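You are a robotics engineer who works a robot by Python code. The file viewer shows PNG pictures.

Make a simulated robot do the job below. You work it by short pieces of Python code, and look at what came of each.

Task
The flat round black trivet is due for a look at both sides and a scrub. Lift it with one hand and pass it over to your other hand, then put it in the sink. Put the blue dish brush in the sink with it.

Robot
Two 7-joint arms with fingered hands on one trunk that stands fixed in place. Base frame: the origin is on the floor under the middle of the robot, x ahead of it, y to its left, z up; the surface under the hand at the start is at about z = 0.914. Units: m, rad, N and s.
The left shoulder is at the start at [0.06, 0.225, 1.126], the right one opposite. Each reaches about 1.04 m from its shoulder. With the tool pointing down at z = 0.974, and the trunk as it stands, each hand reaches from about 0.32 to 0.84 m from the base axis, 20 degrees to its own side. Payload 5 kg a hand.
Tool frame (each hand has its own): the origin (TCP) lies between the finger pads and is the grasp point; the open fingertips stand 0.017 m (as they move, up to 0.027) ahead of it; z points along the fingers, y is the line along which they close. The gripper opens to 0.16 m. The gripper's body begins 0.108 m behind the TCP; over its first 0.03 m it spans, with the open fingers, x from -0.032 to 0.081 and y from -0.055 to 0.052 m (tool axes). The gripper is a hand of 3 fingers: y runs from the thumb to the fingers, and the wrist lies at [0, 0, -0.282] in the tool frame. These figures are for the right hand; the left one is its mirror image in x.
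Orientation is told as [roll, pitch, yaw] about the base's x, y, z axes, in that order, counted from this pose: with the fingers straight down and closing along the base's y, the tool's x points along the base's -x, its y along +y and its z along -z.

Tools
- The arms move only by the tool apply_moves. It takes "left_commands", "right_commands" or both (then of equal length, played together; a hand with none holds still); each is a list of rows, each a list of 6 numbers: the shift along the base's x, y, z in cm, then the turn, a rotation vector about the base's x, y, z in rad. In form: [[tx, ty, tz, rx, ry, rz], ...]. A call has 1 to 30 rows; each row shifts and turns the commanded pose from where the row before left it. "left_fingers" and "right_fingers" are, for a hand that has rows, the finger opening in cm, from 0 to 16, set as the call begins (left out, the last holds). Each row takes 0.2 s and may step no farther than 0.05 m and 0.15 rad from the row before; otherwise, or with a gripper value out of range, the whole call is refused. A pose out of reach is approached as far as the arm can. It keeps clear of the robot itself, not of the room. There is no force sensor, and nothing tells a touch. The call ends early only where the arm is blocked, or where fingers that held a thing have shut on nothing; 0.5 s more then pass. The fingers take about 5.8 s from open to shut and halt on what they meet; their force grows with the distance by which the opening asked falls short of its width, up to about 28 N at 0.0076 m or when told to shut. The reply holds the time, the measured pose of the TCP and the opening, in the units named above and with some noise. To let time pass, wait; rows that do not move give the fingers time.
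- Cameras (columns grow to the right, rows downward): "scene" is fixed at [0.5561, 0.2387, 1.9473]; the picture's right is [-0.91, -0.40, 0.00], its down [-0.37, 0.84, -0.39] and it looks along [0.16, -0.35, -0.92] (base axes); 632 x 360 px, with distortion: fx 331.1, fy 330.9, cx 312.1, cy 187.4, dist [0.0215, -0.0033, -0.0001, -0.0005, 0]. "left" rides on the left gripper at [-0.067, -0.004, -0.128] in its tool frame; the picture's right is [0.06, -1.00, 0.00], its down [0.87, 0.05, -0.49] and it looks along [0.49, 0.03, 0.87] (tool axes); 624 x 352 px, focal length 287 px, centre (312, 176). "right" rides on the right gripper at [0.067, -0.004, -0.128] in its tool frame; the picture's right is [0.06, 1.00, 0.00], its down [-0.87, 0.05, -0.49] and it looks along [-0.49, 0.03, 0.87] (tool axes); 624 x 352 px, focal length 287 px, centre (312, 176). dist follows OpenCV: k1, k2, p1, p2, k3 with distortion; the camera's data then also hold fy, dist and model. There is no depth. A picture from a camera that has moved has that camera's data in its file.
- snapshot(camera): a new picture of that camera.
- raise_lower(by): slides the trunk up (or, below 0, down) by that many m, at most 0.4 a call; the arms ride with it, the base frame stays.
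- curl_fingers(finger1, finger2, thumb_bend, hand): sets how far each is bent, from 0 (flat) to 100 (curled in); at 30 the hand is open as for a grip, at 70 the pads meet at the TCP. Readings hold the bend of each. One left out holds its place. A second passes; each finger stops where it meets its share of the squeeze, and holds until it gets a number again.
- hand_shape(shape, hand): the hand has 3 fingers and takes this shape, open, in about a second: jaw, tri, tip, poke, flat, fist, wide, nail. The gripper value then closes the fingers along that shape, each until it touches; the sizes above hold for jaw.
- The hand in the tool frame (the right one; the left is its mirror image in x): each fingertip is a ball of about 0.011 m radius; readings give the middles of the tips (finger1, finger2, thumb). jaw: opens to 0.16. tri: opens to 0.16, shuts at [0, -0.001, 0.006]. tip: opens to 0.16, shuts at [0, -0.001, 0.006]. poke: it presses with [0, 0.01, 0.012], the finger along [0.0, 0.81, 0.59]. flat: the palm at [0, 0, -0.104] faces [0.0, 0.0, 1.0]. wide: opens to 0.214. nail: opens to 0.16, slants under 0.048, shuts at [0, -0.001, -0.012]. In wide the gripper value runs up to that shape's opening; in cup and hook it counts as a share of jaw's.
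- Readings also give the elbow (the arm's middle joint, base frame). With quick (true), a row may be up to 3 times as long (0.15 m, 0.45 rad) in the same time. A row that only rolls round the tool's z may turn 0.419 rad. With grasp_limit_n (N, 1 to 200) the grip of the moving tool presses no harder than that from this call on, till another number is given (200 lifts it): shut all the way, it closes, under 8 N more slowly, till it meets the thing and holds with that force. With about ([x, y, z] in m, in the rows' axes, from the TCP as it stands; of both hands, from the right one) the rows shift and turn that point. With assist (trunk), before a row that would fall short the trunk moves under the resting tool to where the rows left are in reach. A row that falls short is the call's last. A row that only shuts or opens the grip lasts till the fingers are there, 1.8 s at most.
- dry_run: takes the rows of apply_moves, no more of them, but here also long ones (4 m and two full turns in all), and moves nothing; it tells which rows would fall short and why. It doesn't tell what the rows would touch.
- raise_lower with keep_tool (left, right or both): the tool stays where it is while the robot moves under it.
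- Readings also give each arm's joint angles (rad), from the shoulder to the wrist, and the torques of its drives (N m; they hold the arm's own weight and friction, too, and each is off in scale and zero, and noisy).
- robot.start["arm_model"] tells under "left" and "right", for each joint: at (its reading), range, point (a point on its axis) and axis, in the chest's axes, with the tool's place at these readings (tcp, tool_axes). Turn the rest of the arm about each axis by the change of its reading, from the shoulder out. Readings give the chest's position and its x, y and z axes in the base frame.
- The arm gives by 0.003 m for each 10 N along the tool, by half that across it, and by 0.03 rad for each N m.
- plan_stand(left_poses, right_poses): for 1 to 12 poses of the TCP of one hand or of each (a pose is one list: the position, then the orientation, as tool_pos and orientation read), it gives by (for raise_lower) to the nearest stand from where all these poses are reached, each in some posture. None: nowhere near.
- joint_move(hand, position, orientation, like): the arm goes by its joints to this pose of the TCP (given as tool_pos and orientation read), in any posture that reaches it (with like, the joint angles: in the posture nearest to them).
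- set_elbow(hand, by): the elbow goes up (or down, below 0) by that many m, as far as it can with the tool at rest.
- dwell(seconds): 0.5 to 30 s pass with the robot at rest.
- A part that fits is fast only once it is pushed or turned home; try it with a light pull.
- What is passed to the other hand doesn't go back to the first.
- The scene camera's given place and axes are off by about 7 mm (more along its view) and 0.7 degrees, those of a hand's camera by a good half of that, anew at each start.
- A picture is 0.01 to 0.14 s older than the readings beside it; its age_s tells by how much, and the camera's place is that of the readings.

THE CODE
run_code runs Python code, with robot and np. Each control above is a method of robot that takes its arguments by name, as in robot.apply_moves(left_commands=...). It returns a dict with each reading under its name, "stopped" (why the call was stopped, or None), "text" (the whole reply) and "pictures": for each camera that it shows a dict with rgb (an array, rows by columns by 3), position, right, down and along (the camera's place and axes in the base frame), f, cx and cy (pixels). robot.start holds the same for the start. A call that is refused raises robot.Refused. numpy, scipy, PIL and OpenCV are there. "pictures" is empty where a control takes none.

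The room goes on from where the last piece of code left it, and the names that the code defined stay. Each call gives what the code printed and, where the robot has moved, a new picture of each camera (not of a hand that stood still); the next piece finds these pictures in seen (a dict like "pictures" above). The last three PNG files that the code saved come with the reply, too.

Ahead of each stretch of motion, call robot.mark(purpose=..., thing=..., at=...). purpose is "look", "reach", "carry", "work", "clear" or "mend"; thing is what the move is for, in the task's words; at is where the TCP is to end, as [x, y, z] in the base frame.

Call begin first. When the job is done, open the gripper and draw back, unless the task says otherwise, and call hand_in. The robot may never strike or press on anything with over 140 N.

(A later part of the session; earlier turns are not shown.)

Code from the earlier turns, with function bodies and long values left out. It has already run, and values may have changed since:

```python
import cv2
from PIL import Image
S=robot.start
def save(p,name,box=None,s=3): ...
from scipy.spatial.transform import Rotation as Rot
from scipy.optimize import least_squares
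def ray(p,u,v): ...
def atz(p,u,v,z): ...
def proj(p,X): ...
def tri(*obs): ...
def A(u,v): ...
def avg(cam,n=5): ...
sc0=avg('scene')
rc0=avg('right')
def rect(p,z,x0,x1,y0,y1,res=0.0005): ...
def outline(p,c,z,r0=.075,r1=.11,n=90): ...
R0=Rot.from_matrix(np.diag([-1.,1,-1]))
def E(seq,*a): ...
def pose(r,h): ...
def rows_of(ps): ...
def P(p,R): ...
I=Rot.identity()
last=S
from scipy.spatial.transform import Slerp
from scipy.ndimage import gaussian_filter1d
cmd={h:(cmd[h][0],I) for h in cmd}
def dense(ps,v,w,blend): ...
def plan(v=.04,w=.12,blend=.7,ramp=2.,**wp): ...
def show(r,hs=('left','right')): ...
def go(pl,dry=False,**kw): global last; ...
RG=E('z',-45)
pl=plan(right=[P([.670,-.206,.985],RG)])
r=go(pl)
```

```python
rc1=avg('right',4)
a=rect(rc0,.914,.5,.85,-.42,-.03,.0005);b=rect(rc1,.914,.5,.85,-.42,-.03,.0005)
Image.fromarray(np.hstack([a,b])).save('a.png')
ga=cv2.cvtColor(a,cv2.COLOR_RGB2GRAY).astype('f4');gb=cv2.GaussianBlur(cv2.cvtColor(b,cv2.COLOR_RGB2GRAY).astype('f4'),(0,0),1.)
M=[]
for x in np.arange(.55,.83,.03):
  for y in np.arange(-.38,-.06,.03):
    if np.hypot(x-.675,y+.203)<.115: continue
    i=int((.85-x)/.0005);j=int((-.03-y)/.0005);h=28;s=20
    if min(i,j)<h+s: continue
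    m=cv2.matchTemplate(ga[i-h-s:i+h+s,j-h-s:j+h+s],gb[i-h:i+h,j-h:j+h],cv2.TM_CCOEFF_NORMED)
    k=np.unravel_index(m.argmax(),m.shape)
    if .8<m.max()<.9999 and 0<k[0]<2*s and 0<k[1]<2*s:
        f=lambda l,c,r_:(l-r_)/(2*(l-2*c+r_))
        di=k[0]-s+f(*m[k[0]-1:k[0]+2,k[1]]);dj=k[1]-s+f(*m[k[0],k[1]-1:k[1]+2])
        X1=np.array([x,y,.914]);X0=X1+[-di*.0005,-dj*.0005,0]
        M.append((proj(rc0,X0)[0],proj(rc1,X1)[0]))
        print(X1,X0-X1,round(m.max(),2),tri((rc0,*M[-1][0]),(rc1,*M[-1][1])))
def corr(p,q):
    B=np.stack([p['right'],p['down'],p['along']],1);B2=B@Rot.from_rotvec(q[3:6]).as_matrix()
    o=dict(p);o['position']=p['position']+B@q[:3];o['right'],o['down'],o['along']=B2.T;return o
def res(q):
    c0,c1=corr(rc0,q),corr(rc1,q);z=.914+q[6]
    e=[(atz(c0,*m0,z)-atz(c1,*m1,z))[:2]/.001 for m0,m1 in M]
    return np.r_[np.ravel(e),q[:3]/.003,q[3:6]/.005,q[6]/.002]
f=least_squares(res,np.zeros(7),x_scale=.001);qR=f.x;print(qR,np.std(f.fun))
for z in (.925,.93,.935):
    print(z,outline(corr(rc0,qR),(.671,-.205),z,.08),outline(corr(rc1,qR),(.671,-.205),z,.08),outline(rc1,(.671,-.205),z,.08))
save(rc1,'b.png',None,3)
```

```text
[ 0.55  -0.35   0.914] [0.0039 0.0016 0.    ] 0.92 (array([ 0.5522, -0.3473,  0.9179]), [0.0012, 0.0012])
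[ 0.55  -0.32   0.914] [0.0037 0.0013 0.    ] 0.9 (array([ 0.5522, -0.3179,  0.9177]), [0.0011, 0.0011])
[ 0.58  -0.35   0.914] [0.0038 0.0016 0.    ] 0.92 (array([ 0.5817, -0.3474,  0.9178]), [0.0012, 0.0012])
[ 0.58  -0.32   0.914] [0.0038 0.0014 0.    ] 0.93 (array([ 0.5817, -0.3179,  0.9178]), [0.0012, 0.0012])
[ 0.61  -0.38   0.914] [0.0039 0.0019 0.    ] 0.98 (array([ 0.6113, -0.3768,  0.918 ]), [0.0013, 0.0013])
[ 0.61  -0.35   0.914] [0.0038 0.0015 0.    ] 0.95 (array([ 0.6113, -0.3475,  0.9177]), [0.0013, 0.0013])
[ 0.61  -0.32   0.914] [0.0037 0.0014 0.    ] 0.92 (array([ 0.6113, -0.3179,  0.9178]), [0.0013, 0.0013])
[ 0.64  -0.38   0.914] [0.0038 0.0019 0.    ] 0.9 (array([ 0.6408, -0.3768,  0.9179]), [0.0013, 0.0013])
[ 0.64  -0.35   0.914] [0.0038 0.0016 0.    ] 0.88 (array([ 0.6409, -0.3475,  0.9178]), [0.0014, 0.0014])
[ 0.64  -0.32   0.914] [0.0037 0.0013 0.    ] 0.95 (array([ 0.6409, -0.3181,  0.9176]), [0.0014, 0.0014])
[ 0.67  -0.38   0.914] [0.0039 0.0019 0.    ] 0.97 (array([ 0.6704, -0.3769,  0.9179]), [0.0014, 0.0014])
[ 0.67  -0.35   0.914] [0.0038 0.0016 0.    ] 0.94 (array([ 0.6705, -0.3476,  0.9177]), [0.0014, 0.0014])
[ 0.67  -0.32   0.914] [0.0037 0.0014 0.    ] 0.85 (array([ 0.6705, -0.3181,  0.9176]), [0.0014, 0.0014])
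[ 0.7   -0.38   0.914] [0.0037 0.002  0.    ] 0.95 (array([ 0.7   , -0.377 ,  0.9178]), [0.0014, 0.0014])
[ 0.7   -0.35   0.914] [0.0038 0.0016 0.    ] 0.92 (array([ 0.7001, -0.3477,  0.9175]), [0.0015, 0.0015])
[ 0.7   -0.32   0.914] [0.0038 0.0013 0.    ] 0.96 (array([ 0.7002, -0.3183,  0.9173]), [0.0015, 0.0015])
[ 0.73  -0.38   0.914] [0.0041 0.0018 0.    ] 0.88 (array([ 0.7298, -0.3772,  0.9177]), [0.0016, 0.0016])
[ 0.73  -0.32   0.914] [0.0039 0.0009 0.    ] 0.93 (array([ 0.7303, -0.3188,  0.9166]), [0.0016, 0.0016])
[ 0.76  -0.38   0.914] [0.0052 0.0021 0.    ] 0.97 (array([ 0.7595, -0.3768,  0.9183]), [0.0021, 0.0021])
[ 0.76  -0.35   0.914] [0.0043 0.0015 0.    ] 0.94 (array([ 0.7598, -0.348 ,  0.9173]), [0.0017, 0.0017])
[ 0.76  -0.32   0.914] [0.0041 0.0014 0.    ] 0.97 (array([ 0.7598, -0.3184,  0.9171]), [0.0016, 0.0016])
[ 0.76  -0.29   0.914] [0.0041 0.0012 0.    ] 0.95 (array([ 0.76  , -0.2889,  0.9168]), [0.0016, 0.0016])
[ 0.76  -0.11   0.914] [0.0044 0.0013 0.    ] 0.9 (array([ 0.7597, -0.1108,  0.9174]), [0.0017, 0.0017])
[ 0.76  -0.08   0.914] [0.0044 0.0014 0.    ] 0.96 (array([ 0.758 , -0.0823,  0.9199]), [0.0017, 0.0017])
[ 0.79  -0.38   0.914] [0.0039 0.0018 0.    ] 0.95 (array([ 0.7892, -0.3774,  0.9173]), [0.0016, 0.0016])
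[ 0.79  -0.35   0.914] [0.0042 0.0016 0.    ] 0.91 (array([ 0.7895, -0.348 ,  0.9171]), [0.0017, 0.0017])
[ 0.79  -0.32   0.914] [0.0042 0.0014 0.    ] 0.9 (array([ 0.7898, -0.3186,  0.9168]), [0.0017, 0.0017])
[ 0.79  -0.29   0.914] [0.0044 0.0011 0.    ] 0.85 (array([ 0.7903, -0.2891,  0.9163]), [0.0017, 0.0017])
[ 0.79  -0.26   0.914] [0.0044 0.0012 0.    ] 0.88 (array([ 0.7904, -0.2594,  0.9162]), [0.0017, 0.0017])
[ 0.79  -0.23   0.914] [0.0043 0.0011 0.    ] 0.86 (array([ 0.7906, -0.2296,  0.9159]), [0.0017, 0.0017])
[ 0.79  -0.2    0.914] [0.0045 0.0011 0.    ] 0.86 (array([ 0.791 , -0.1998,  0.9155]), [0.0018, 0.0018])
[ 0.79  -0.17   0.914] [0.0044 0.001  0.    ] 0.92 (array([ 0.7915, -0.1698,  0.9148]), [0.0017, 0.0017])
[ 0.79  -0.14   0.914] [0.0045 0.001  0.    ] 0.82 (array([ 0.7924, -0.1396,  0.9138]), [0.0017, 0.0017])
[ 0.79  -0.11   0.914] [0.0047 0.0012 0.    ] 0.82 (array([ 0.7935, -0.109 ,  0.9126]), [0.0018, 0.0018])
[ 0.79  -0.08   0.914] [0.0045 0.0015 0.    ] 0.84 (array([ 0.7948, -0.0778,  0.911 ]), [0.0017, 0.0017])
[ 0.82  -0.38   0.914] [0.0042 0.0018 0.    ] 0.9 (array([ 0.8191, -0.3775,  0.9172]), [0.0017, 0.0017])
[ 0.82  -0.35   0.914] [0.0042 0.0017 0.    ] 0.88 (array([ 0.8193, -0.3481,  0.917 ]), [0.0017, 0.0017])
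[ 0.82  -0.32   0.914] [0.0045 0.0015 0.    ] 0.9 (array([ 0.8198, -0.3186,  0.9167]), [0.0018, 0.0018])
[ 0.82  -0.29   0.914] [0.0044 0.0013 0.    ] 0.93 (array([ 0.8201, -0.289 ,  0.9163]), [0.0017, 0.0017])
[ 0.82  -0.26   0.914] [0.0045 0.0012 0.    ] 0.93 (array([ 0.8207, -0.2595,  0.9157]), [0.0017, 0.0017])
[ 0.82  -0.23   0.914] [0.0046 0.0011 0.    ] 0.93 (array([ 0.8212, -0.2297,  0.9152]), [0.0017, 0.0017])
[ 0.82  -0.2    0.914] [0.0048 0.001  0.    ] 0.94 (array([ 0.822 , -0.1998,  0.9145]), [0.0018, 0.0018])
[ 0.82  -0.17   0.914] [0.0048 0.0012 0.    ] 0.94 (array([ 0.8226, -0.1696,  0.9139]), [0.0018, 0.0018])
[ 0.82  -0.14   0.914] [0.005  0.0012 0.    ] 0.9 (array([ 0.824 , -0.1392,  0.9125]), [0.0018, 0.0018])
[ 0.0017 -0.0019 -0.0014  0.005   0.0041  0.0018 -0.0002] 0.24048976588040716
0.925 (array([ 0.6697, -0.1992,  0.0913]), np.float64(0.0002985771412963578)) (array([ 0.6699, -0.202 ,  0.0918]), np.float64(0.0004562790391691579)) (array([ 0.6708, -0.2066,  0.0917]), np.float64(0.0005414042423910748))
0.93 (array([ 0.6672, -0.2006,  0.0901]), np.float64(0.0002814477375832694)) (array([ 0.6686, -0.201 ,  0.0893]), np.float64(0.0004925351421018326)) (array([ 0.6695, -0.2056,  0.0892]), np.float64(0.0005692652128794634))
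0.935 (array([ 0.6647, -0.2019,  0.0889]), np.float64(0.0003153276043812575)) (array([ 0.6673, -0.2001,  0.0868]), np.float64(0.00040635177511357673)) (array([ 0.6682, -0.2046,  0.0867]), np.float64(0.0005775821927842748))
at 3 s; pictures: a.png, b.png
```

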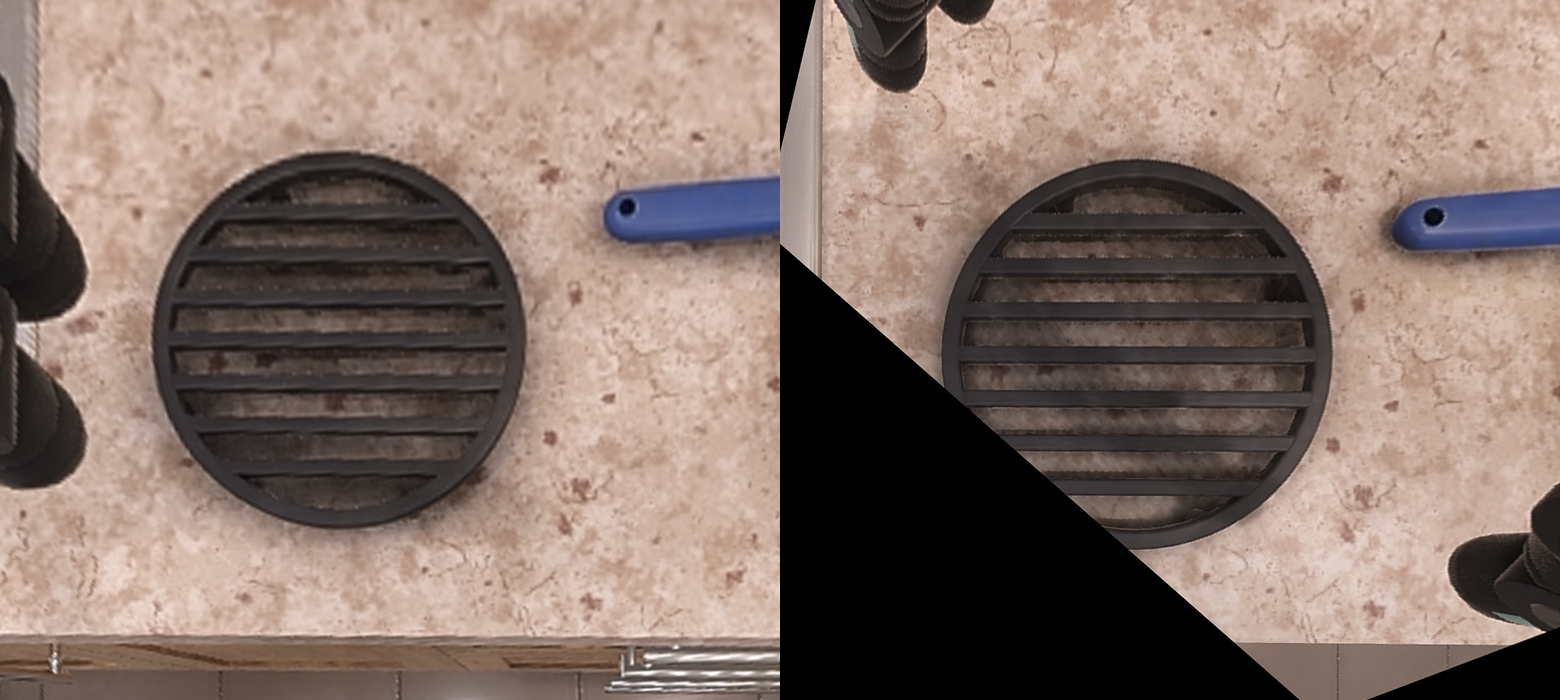

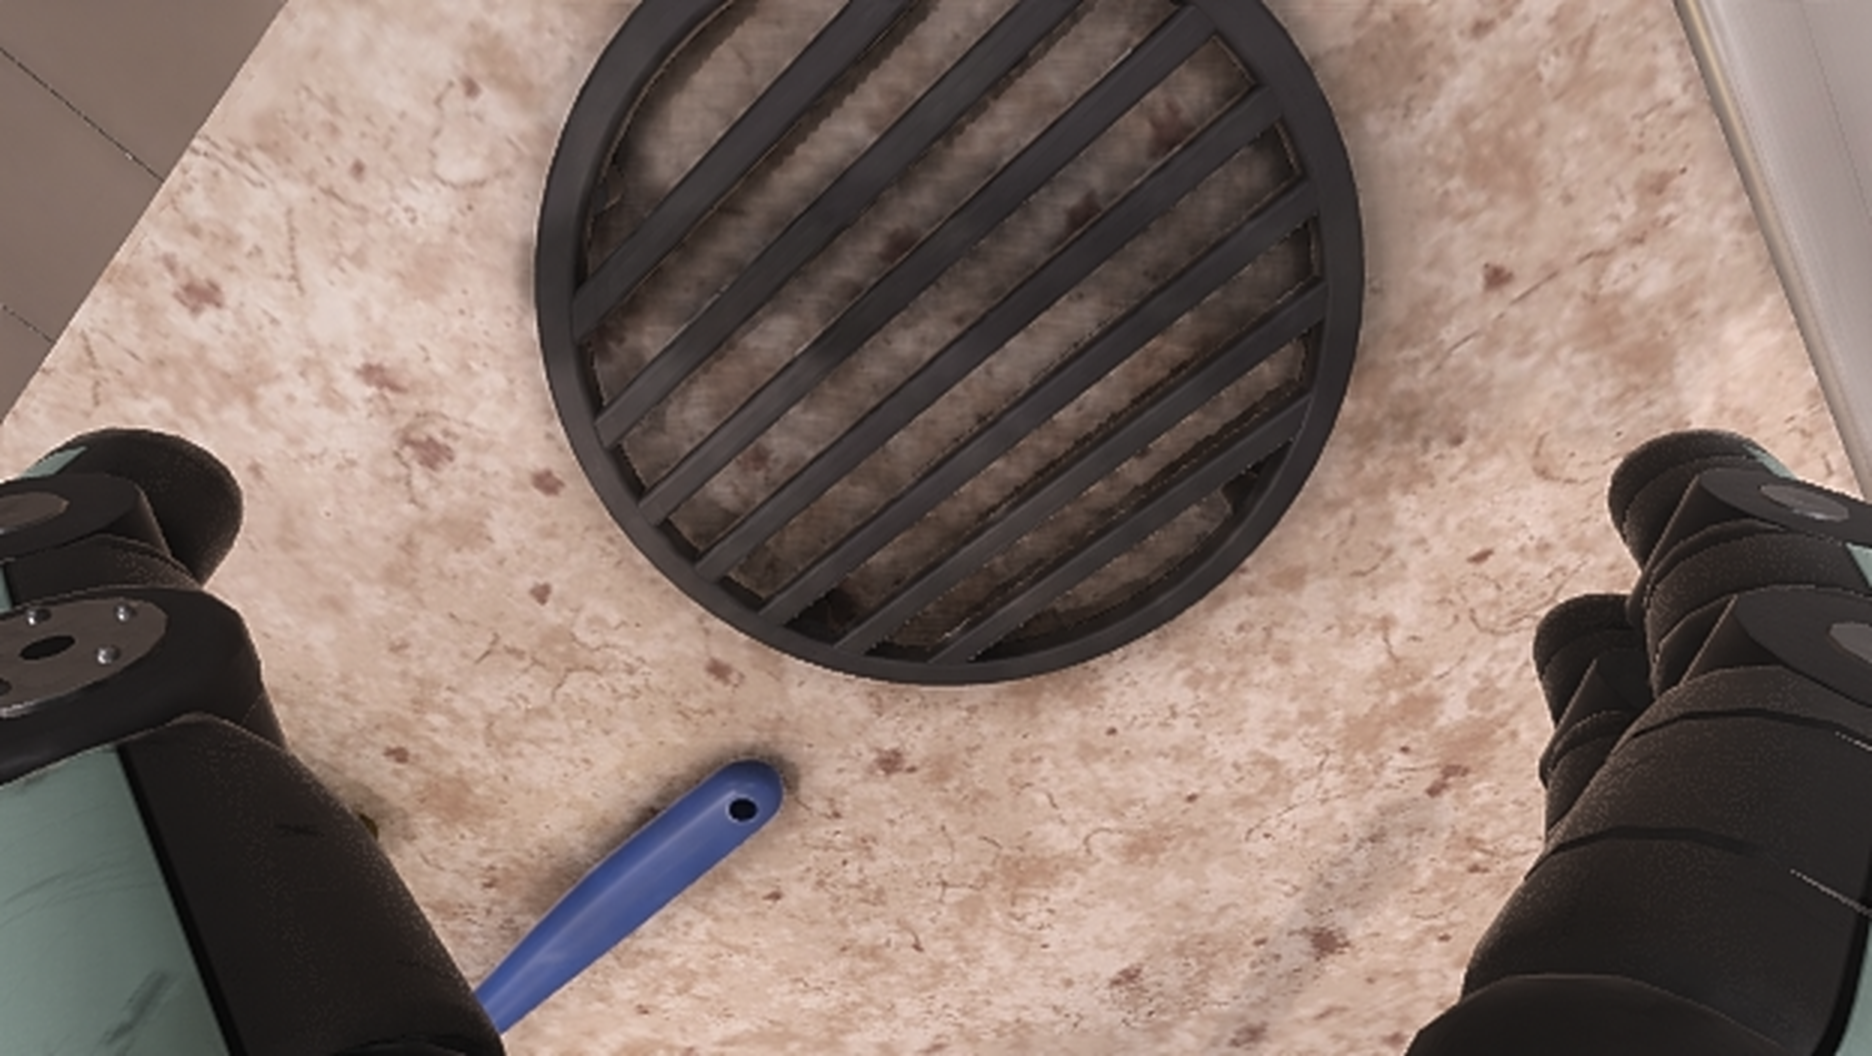

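```python
def tips(r,h):
    p,R=pose(r,h);return p+(R*R0).apply(r[h+'_fingertips'])
print(proj(rc1,tips(last,'right'))*3,proj(corr(rc1,qR),tips(last,'right'))*3)
robot.mark(purpose='reach',thing='flat round black trivet',at=[.6685,-.2022,.928])
r=go(plan(v=.025,right=[P([.6685,-.2022,.928],RG)]),right_fingers=19.5)
print(tips(r,'right'))
rc2=avg('right',3)
for z in (.928,.931): print(outline(corr(rc2,qR),(.669,-.202),z,.08,.096))
print(rc2['position'])
save(rc2,'b.png',None,3)
```

```text
[[1714.0163  483.8853]
 [1632.1517  641.8185]
 [ 141.5333  503.5671]] [[1687.704   499.5394]
 [1609.9914  654.4156]
 [ 132.1951  522.0799]]
t 4.6 stopped None chest [0.0003, -0.0005, 1.1256]
right {'tool_pos': [0.668, -0.2021, 0.9281], 'orientation': [0.002, 0.003, -0.782], 'grip_width': 0.1981, 'bend': [18.0, 18.0, 2.0], 'fingertips': [[0.0153, 0.1078, -0.0051], [-0.0144, 0.1067, -0.0054], [-0.0001, -0.1092, -0.0068]], 'joint angles': [-0.185, 0.784, -0.166, 1.463, -0.585, 1.108, -0.852], 'joint torques': [-9.52, -23.24, 2.85, -8.99, 0.18, -0.09, 0.05], 'elbow': [0.3645, -0.2658, 1.3832]}
[[ 0.7331 -0.1149  0.9335]
 [ 0.7534 -0.1366  0.9337]
 [ 0.5911 -0.2797  0.9347]]
(array([ 0.6703, -0.2016,  0.0907]), np.float64(0.0005516073167895139))
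(array([ 0.6691, -0.2005,  0.0886]), np.float64(0.0004937684391295924))
[ 0.6184 -0.1602  1.0558]
at 5 s; pictures: scene, right, b.png
```

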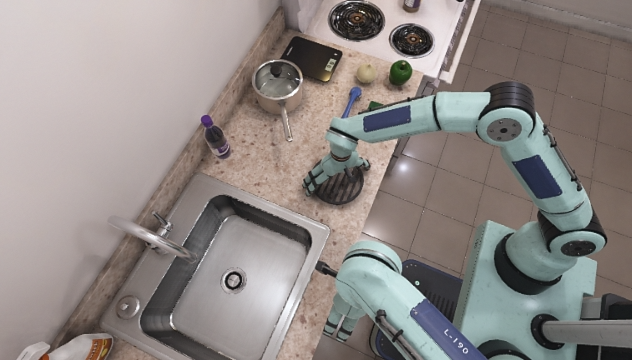

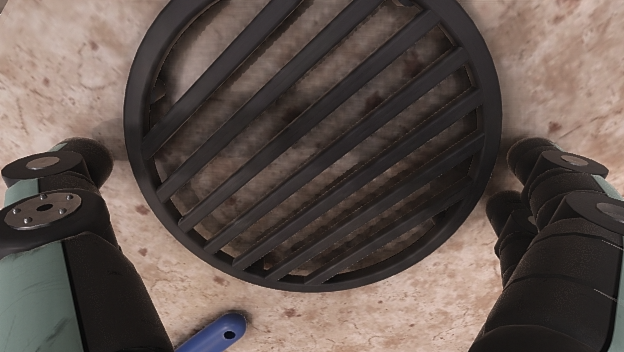

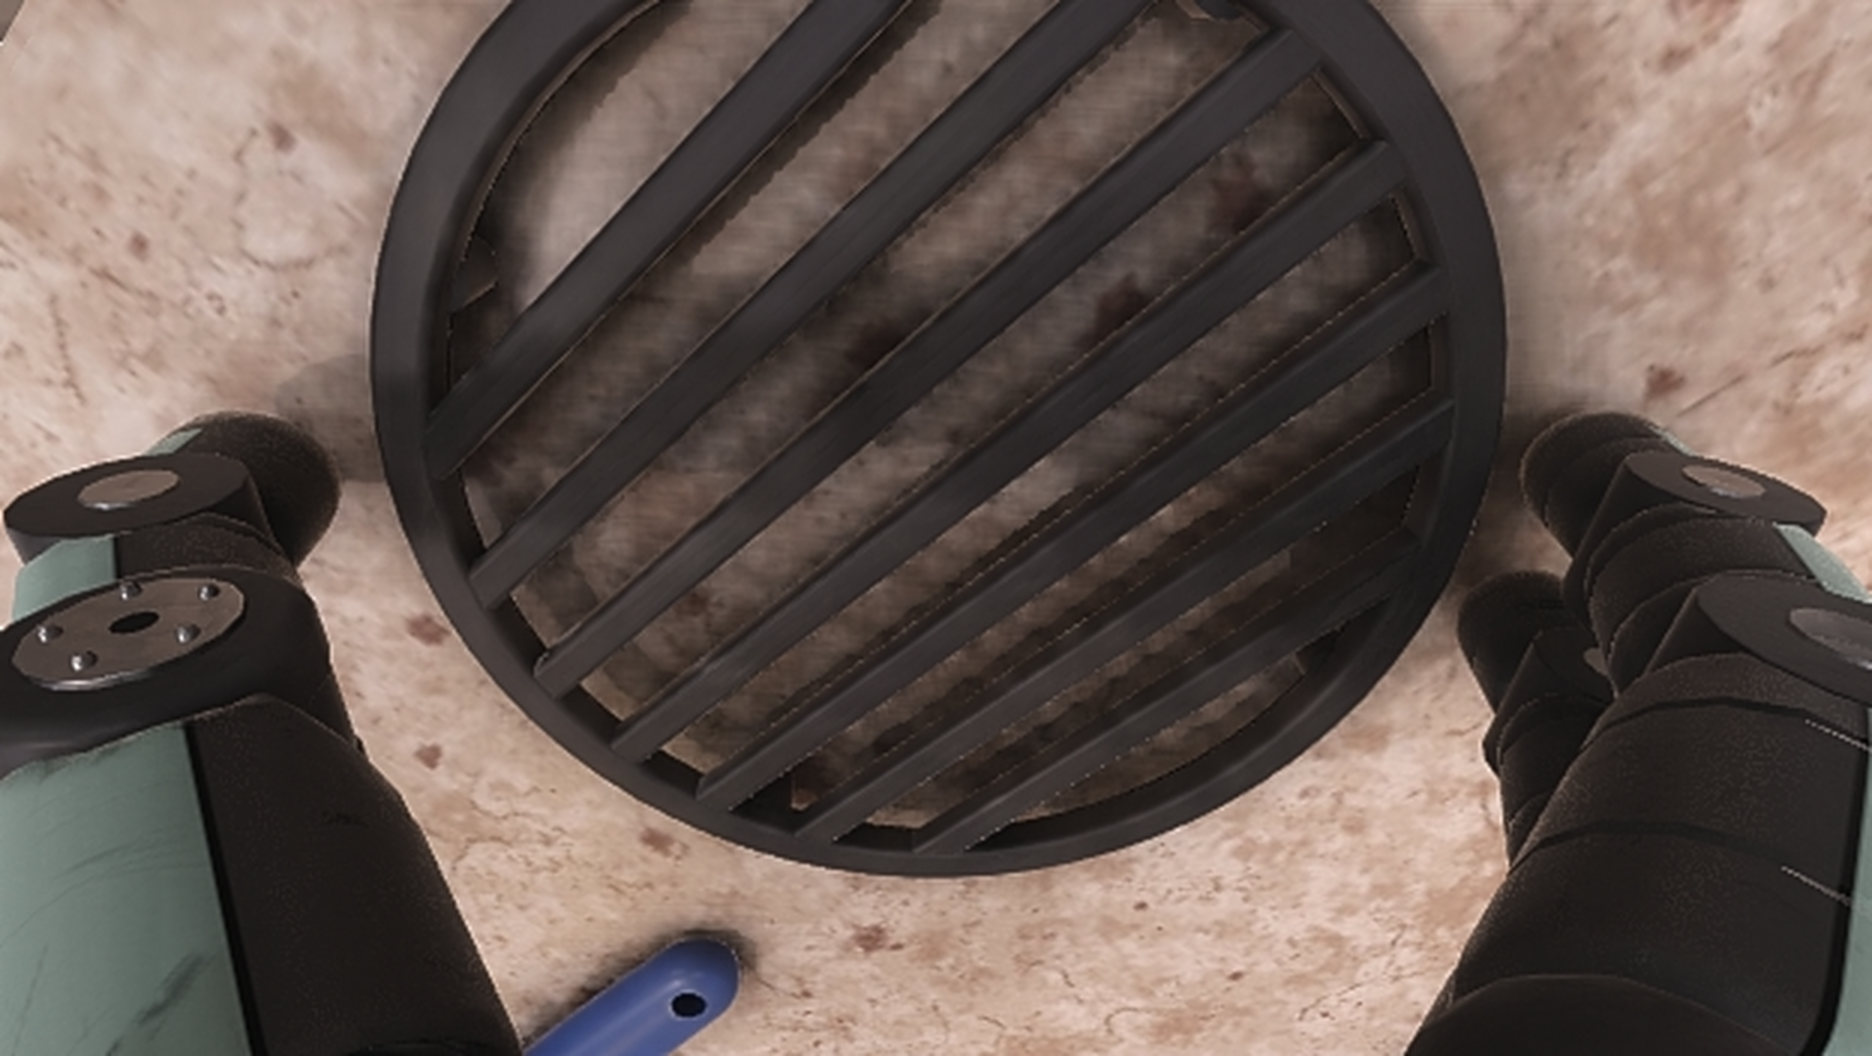

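```python
G=P([.6688,-.2018,.9255],RG)
robot.mark(purpose='reach',thing='flat round black trivet',at=list(G[0]))
r=go({'right':[G]*6},right_fingers=15.5)
print(tips(r,'right'))
rc3=avg('right',3)
for z in (.928,.931): print(outline(corr(rc3,qR),(.669,-.202),z,.08,.096))
save(rc3,'b.png',None,3)
```

```text
t 5.9 stopped None chest [0.0002, -0.0005, 1.1256]
right {'tool_pos': [0.6697, -0.2008, 0.9263], 'orientation': [0.003, 0.003, -0.783], 'grip_width': 0.1802, 'bend': [25.0, 25.0, 22.0], 'fingertips': [[0.0159, 0.098, 0.0012], [-0.0148, 0.0969, 0.002], [0.0004, -0.0979, 0.0007]], 'joint angles': [-0.185, 0.785, -0.166, 1.463, -0.585, 1.105, -0.848], 'joint torques': [-9.42, -21.28, 2.47, -8.1, 0.06, 0.1, -0.04], 'elbow': [0.3644, -0.2642, 1.3829]}
[[ 0.7276 -0.1201  0.9254]
 [ 0.7485 -0.1425  0.9245]
 [ 0.6004 -0.2699  0.9253]]
(array([ 0.6704, -0.202 ,  0.09  ]), np.float64(0.0016090114145475773))
(array([ 0.6689, -0.2003,  0.0884]), np.float64(0.0008754177535753929))
at 6 s; pictures: scene, right, b.png
```

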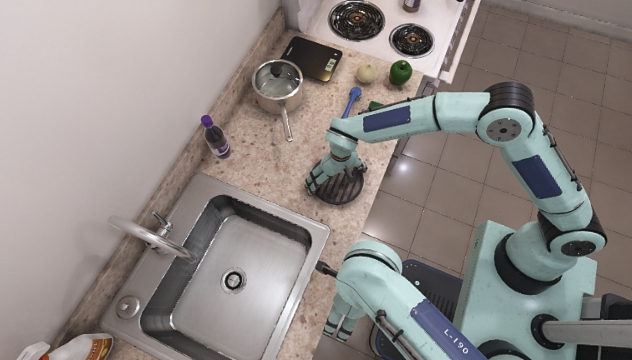

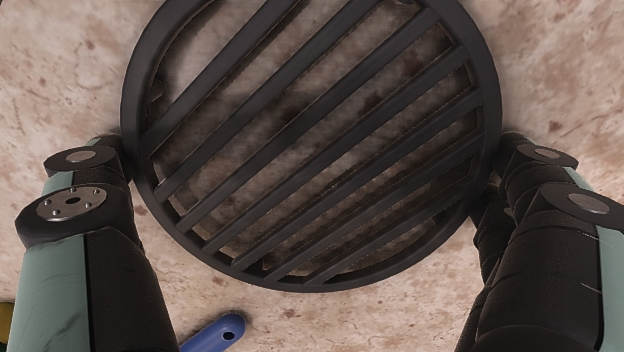

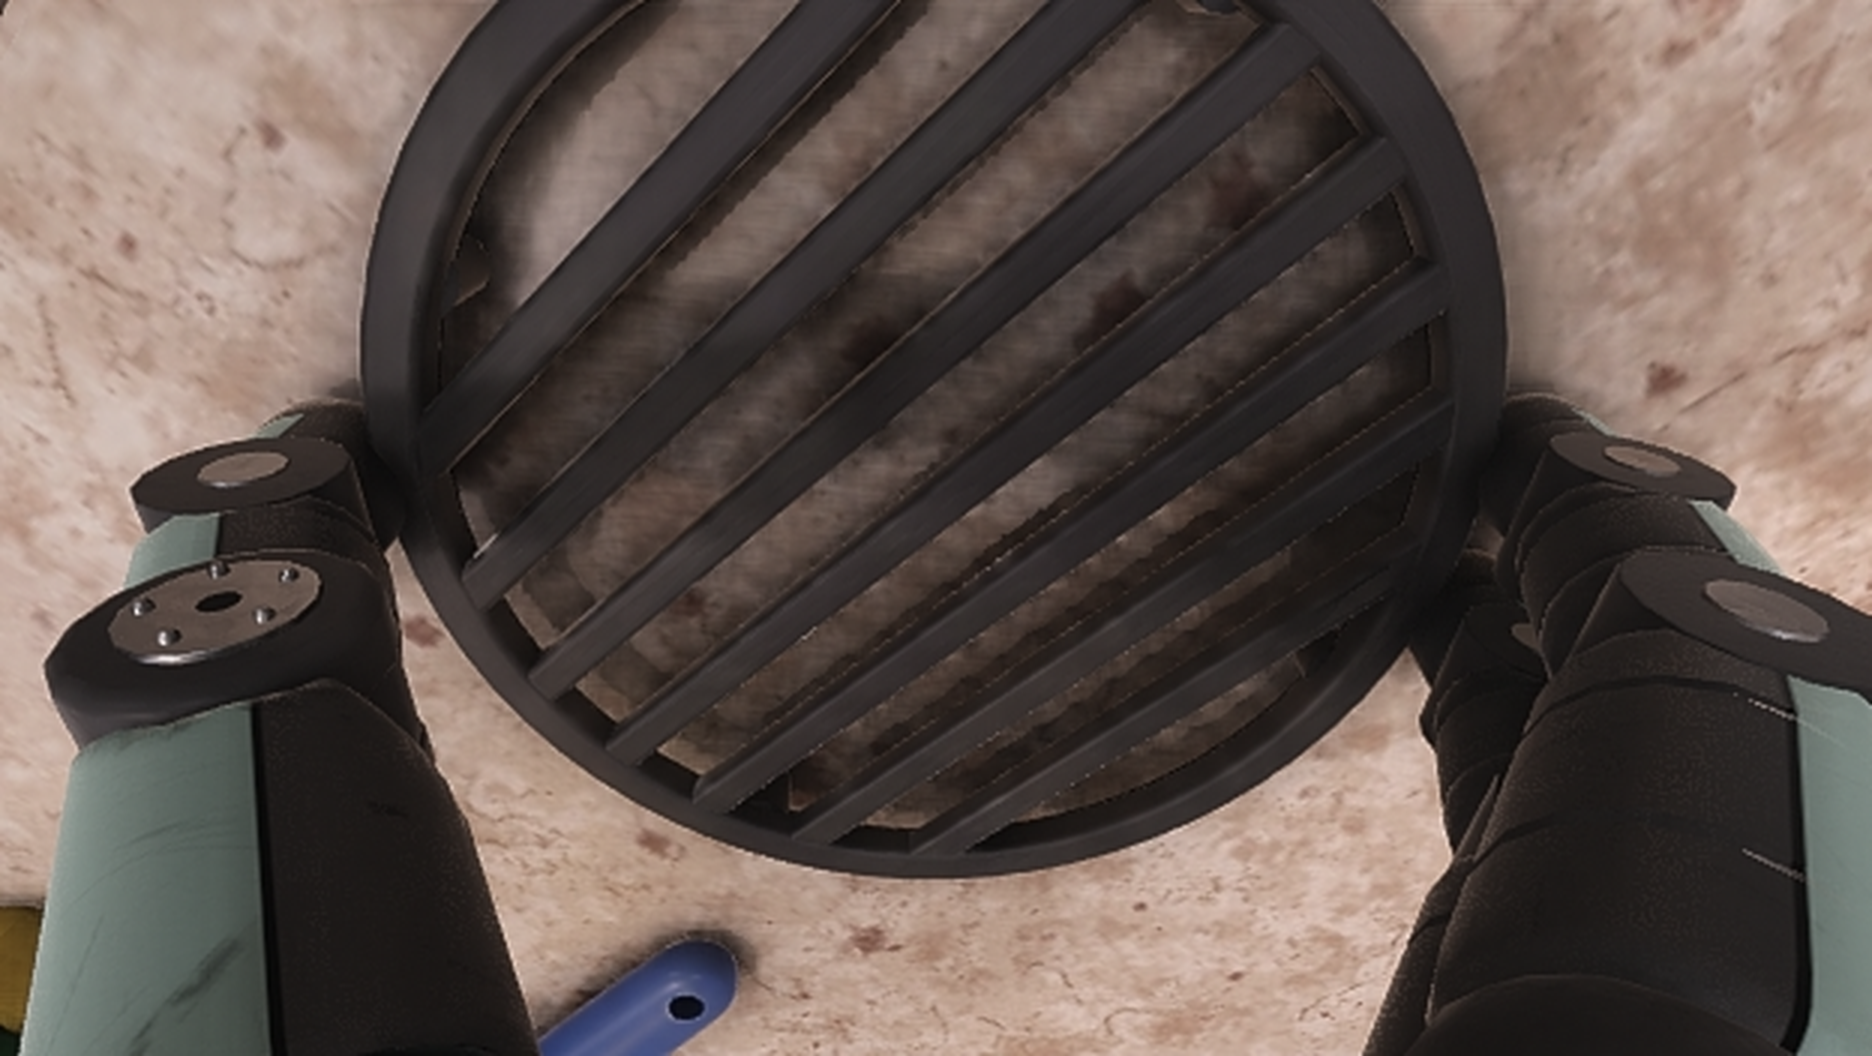

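```python
robot.mark(purpose='carry',thing='flat round black trivet',at=[.662,-.195,1.0])
r=go(plan(v=.02,ramp=3,right=[P([.6688,-.2018,.955],RG),P([.662,-.195,1.0],RG)]))
rc4=avg('right',3)
save(rc4,'b.png',None,3)
```

```text
t 7.6 stopped None chest [0.0006, -0.0006, 1.1256]
right {'tool_pos': [0.6614, -0.1941, 0.9989], 'orientation': [0.003, 0.004, -0.78], 'grip_width': 0.178, 'bend': [25.0, 25.0, 24.0], 'fingertips': [[0.0159, 0.098, 0.0012], [-0.0148, 0.0969, 0.002], [0.0004, -0.0979, 0.0007]], 'joint angles': [-0.241, 0.693, -0.168, 1.429, -0.625, 1.272, -0.899], 'joint torques': [-10.7, -24.1, 3.23, -11.77, 0.02, 0.07, 0.0], 'elbow': [0.3391, -0.2636, 1.4143]}
at 8 s; pictures: scene, right, b.png
```

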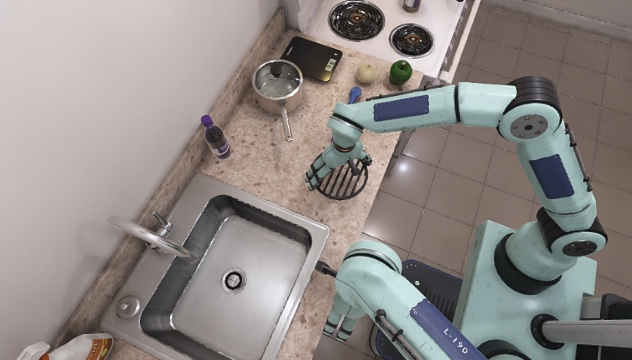

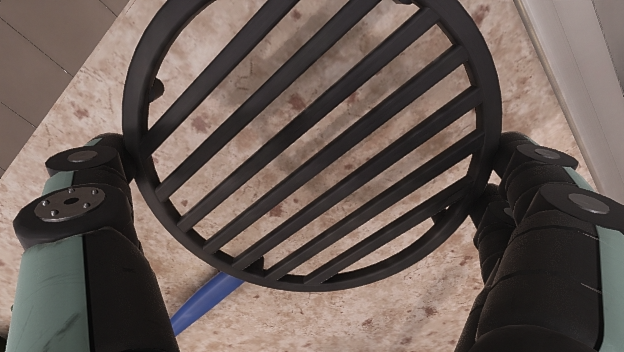

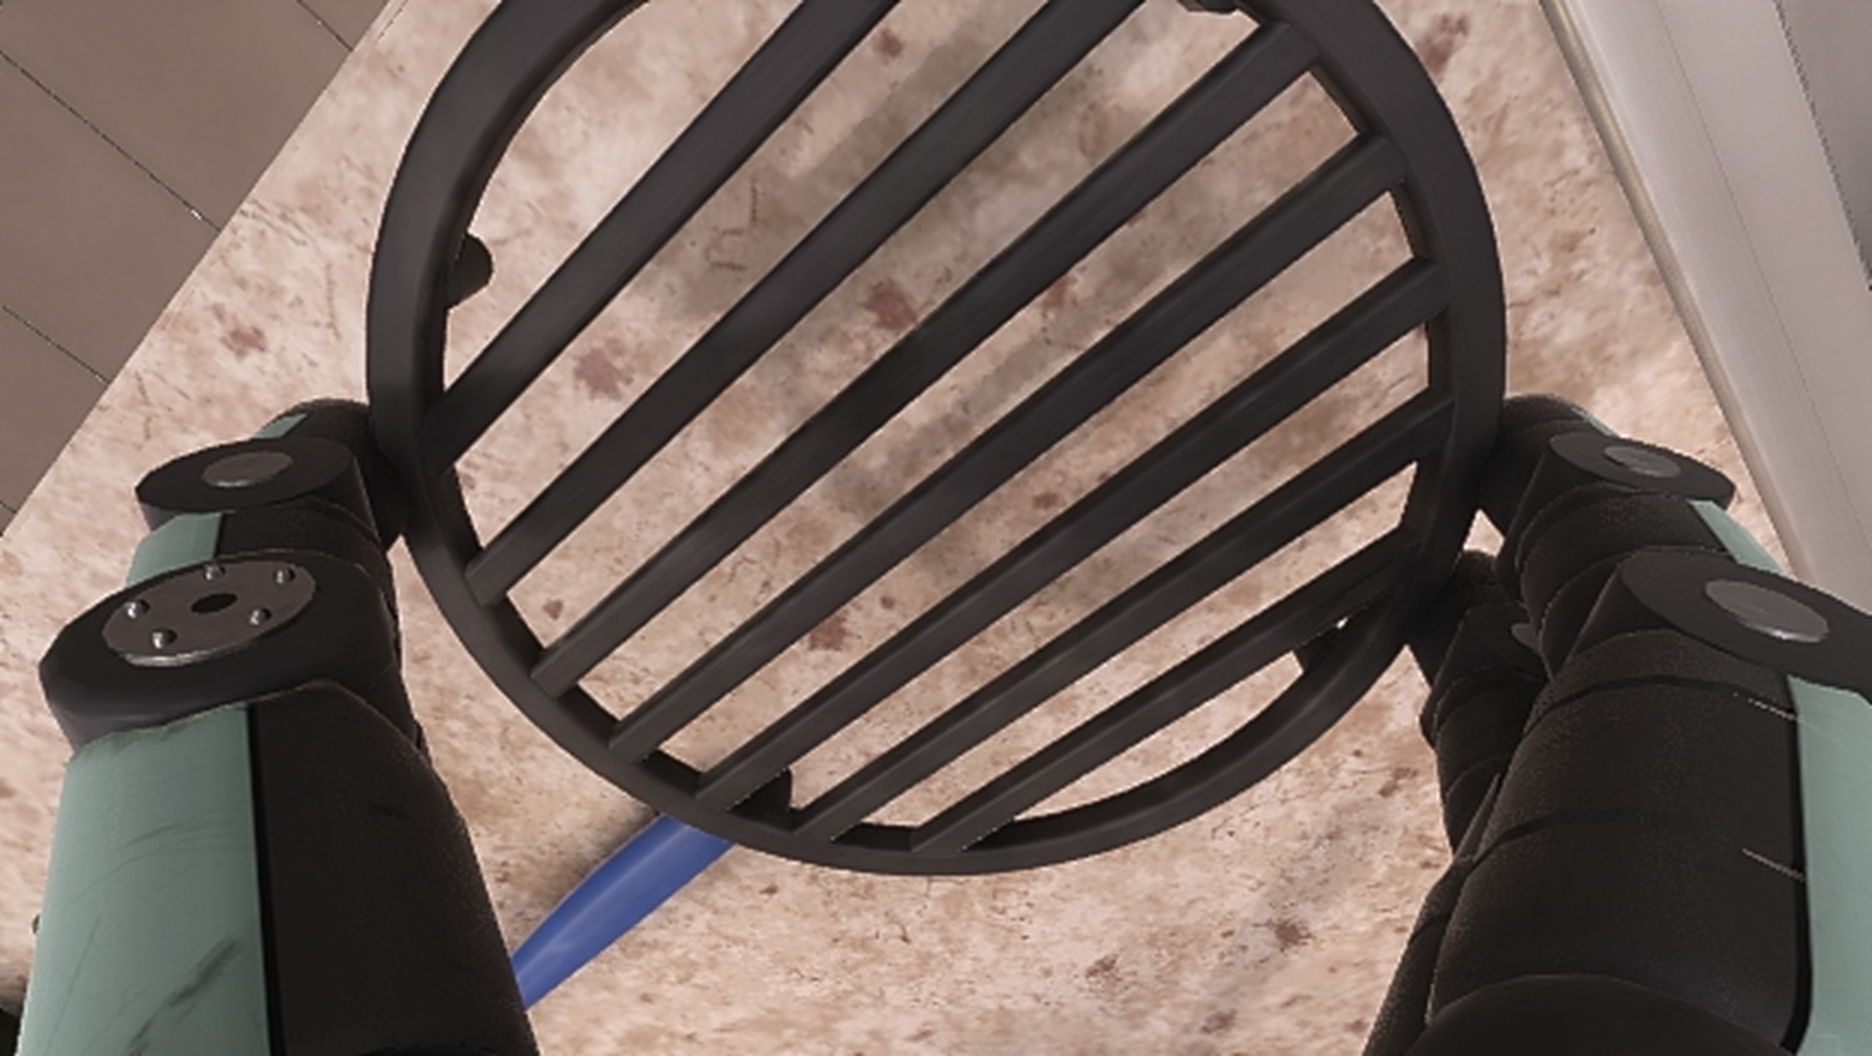

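```python
H=np.array([.64,-.08,1.15]);RR=E('x',90)*E('z',-45);RL=E('x',-90)*E('z',45)
pl=plan(w=.10,ramp=3,right=[P(H,RR)],left=[P(H+[0,.08,0],RL)])
ring=np.array([[.11*np.cos(t),.11*np.sin(t),.012] for t in np.linspace(0,6.28,40)])
lt=np.array([[0,-.13,0],[.03,.13,0],[-.03,.13,0],[-.09,0,-.128]])
gap=[np.linalg.norm((a[0]+(a[1]*R0).apply(ring))[:,None]-(b[0]+(b[1]*R0).apply(lt))[None],axis=2).min() for a,b in zip(pl['right'],pl['left'])]
print(np.round(gap,3))
d=go(pl,dry=True)
if min(gap)>.04 and 'every row is in reach' in d['text']:
    robot.mark(purpose='carry',thing='flat round black trivet',at=list(H))
    robot.hand_shape(shape='wide',hand='left')
    r=go(pl)
```

```text
[0.23  0.221 0.208 0.191 0.175 0.16  0.146 0.132 0.119 0.106 0.094 0.083 0.074 0.068 0.063 0.062 0.064 0.067 0.069 0.071 0.071]
21 rows: every row is in reach
left fingertips at the last pose, as now bent (base frame): [[0.585, -0.005, 1.075], [0.564, -0.005, 1.096], [0.704, -0.004, 1.215]]
right fingertips at the last pose, as now bent (base frame): [[0.699, -0.079, 1.23], [0.72, -0.078, 1.208], [0.571, -0.079, 1.081]]
t 13.3 stopped None chest [0.0003, -0.0006, 1.1265]
right {'tool_pos': [0.6419, -0.0817, 1.15], 'orientation': [1.571, 0.785, -0.001], 'grip_width': 0.1766, 'bend': [26.0, 26.0, 24.0], 'fingertips': [[0.0156, 0.0964, 0.0019], [-0.0155, 0.0952, 0.0015], [0.0, -0.1001, 0.0008]], 'joint angles': [0.511, 0.792, 0.475, 1.538, 0.478, 1.524, -1.836], 'joint torques': [-10.38, -25.18, 11.12, -7.7, 2.67, 2.44, 0.08], 'elbow': [0.3388, -0.4395, 1.3216]}
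left {'tool_pos': [0.6399, 0.002, 1.1494], 'orientation': [-1.565, 0.784, 0.004], 'grip_width': 0.2141, 'bend': [8.0, 8.0, 0.0], 'fingertips': [[-0.0146, 0.1177, -0.0119], [0.0149, 0.1178, -0.012], [0.0002, -0.1191, -0.0154]], 'joint angles': [0.215, 0.764, 0.199, 1.606, 0.723, 1.518, 1.175], 'joint torques': [-8.69, -25.36, 6.48, -6.22, 1.19, 1.11, 0.0], 'elbow': [0.3607, 0.3676, 1.3547]}
at 13 s; pictures: scene, right, left
```

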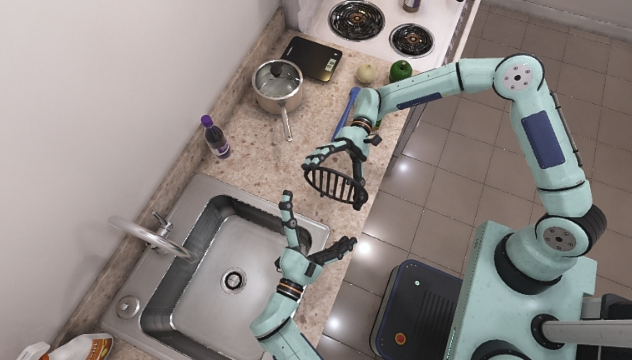

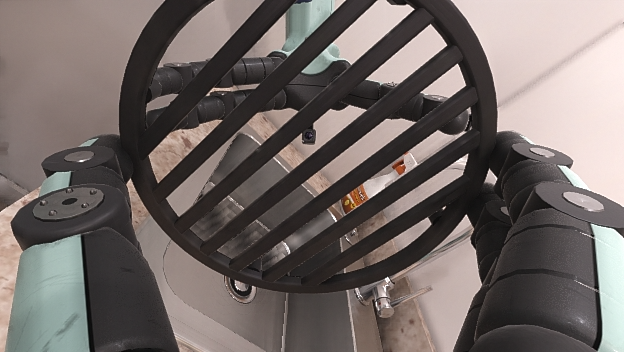

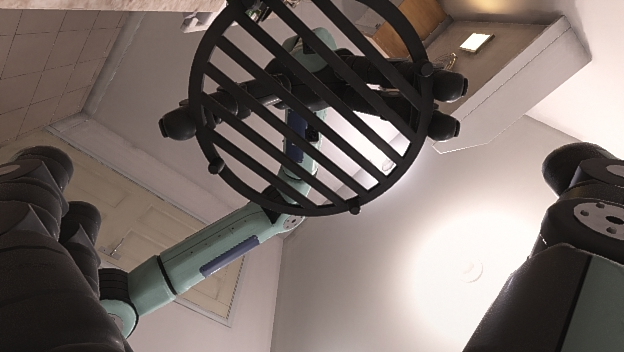

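```python
rc5=avg('right',4);lc5=avg('left',3);sc5=avg('scene',3);r5=last
save(rc5,'a.png',(140,110,500,352),5)
save(lc5,'b.png',(140,0,500,240),4)
save(sc0,'c.png',(90,160,350,360),6)
```

```text
at 13 s; pictures: a.png, b.png, c.png
```

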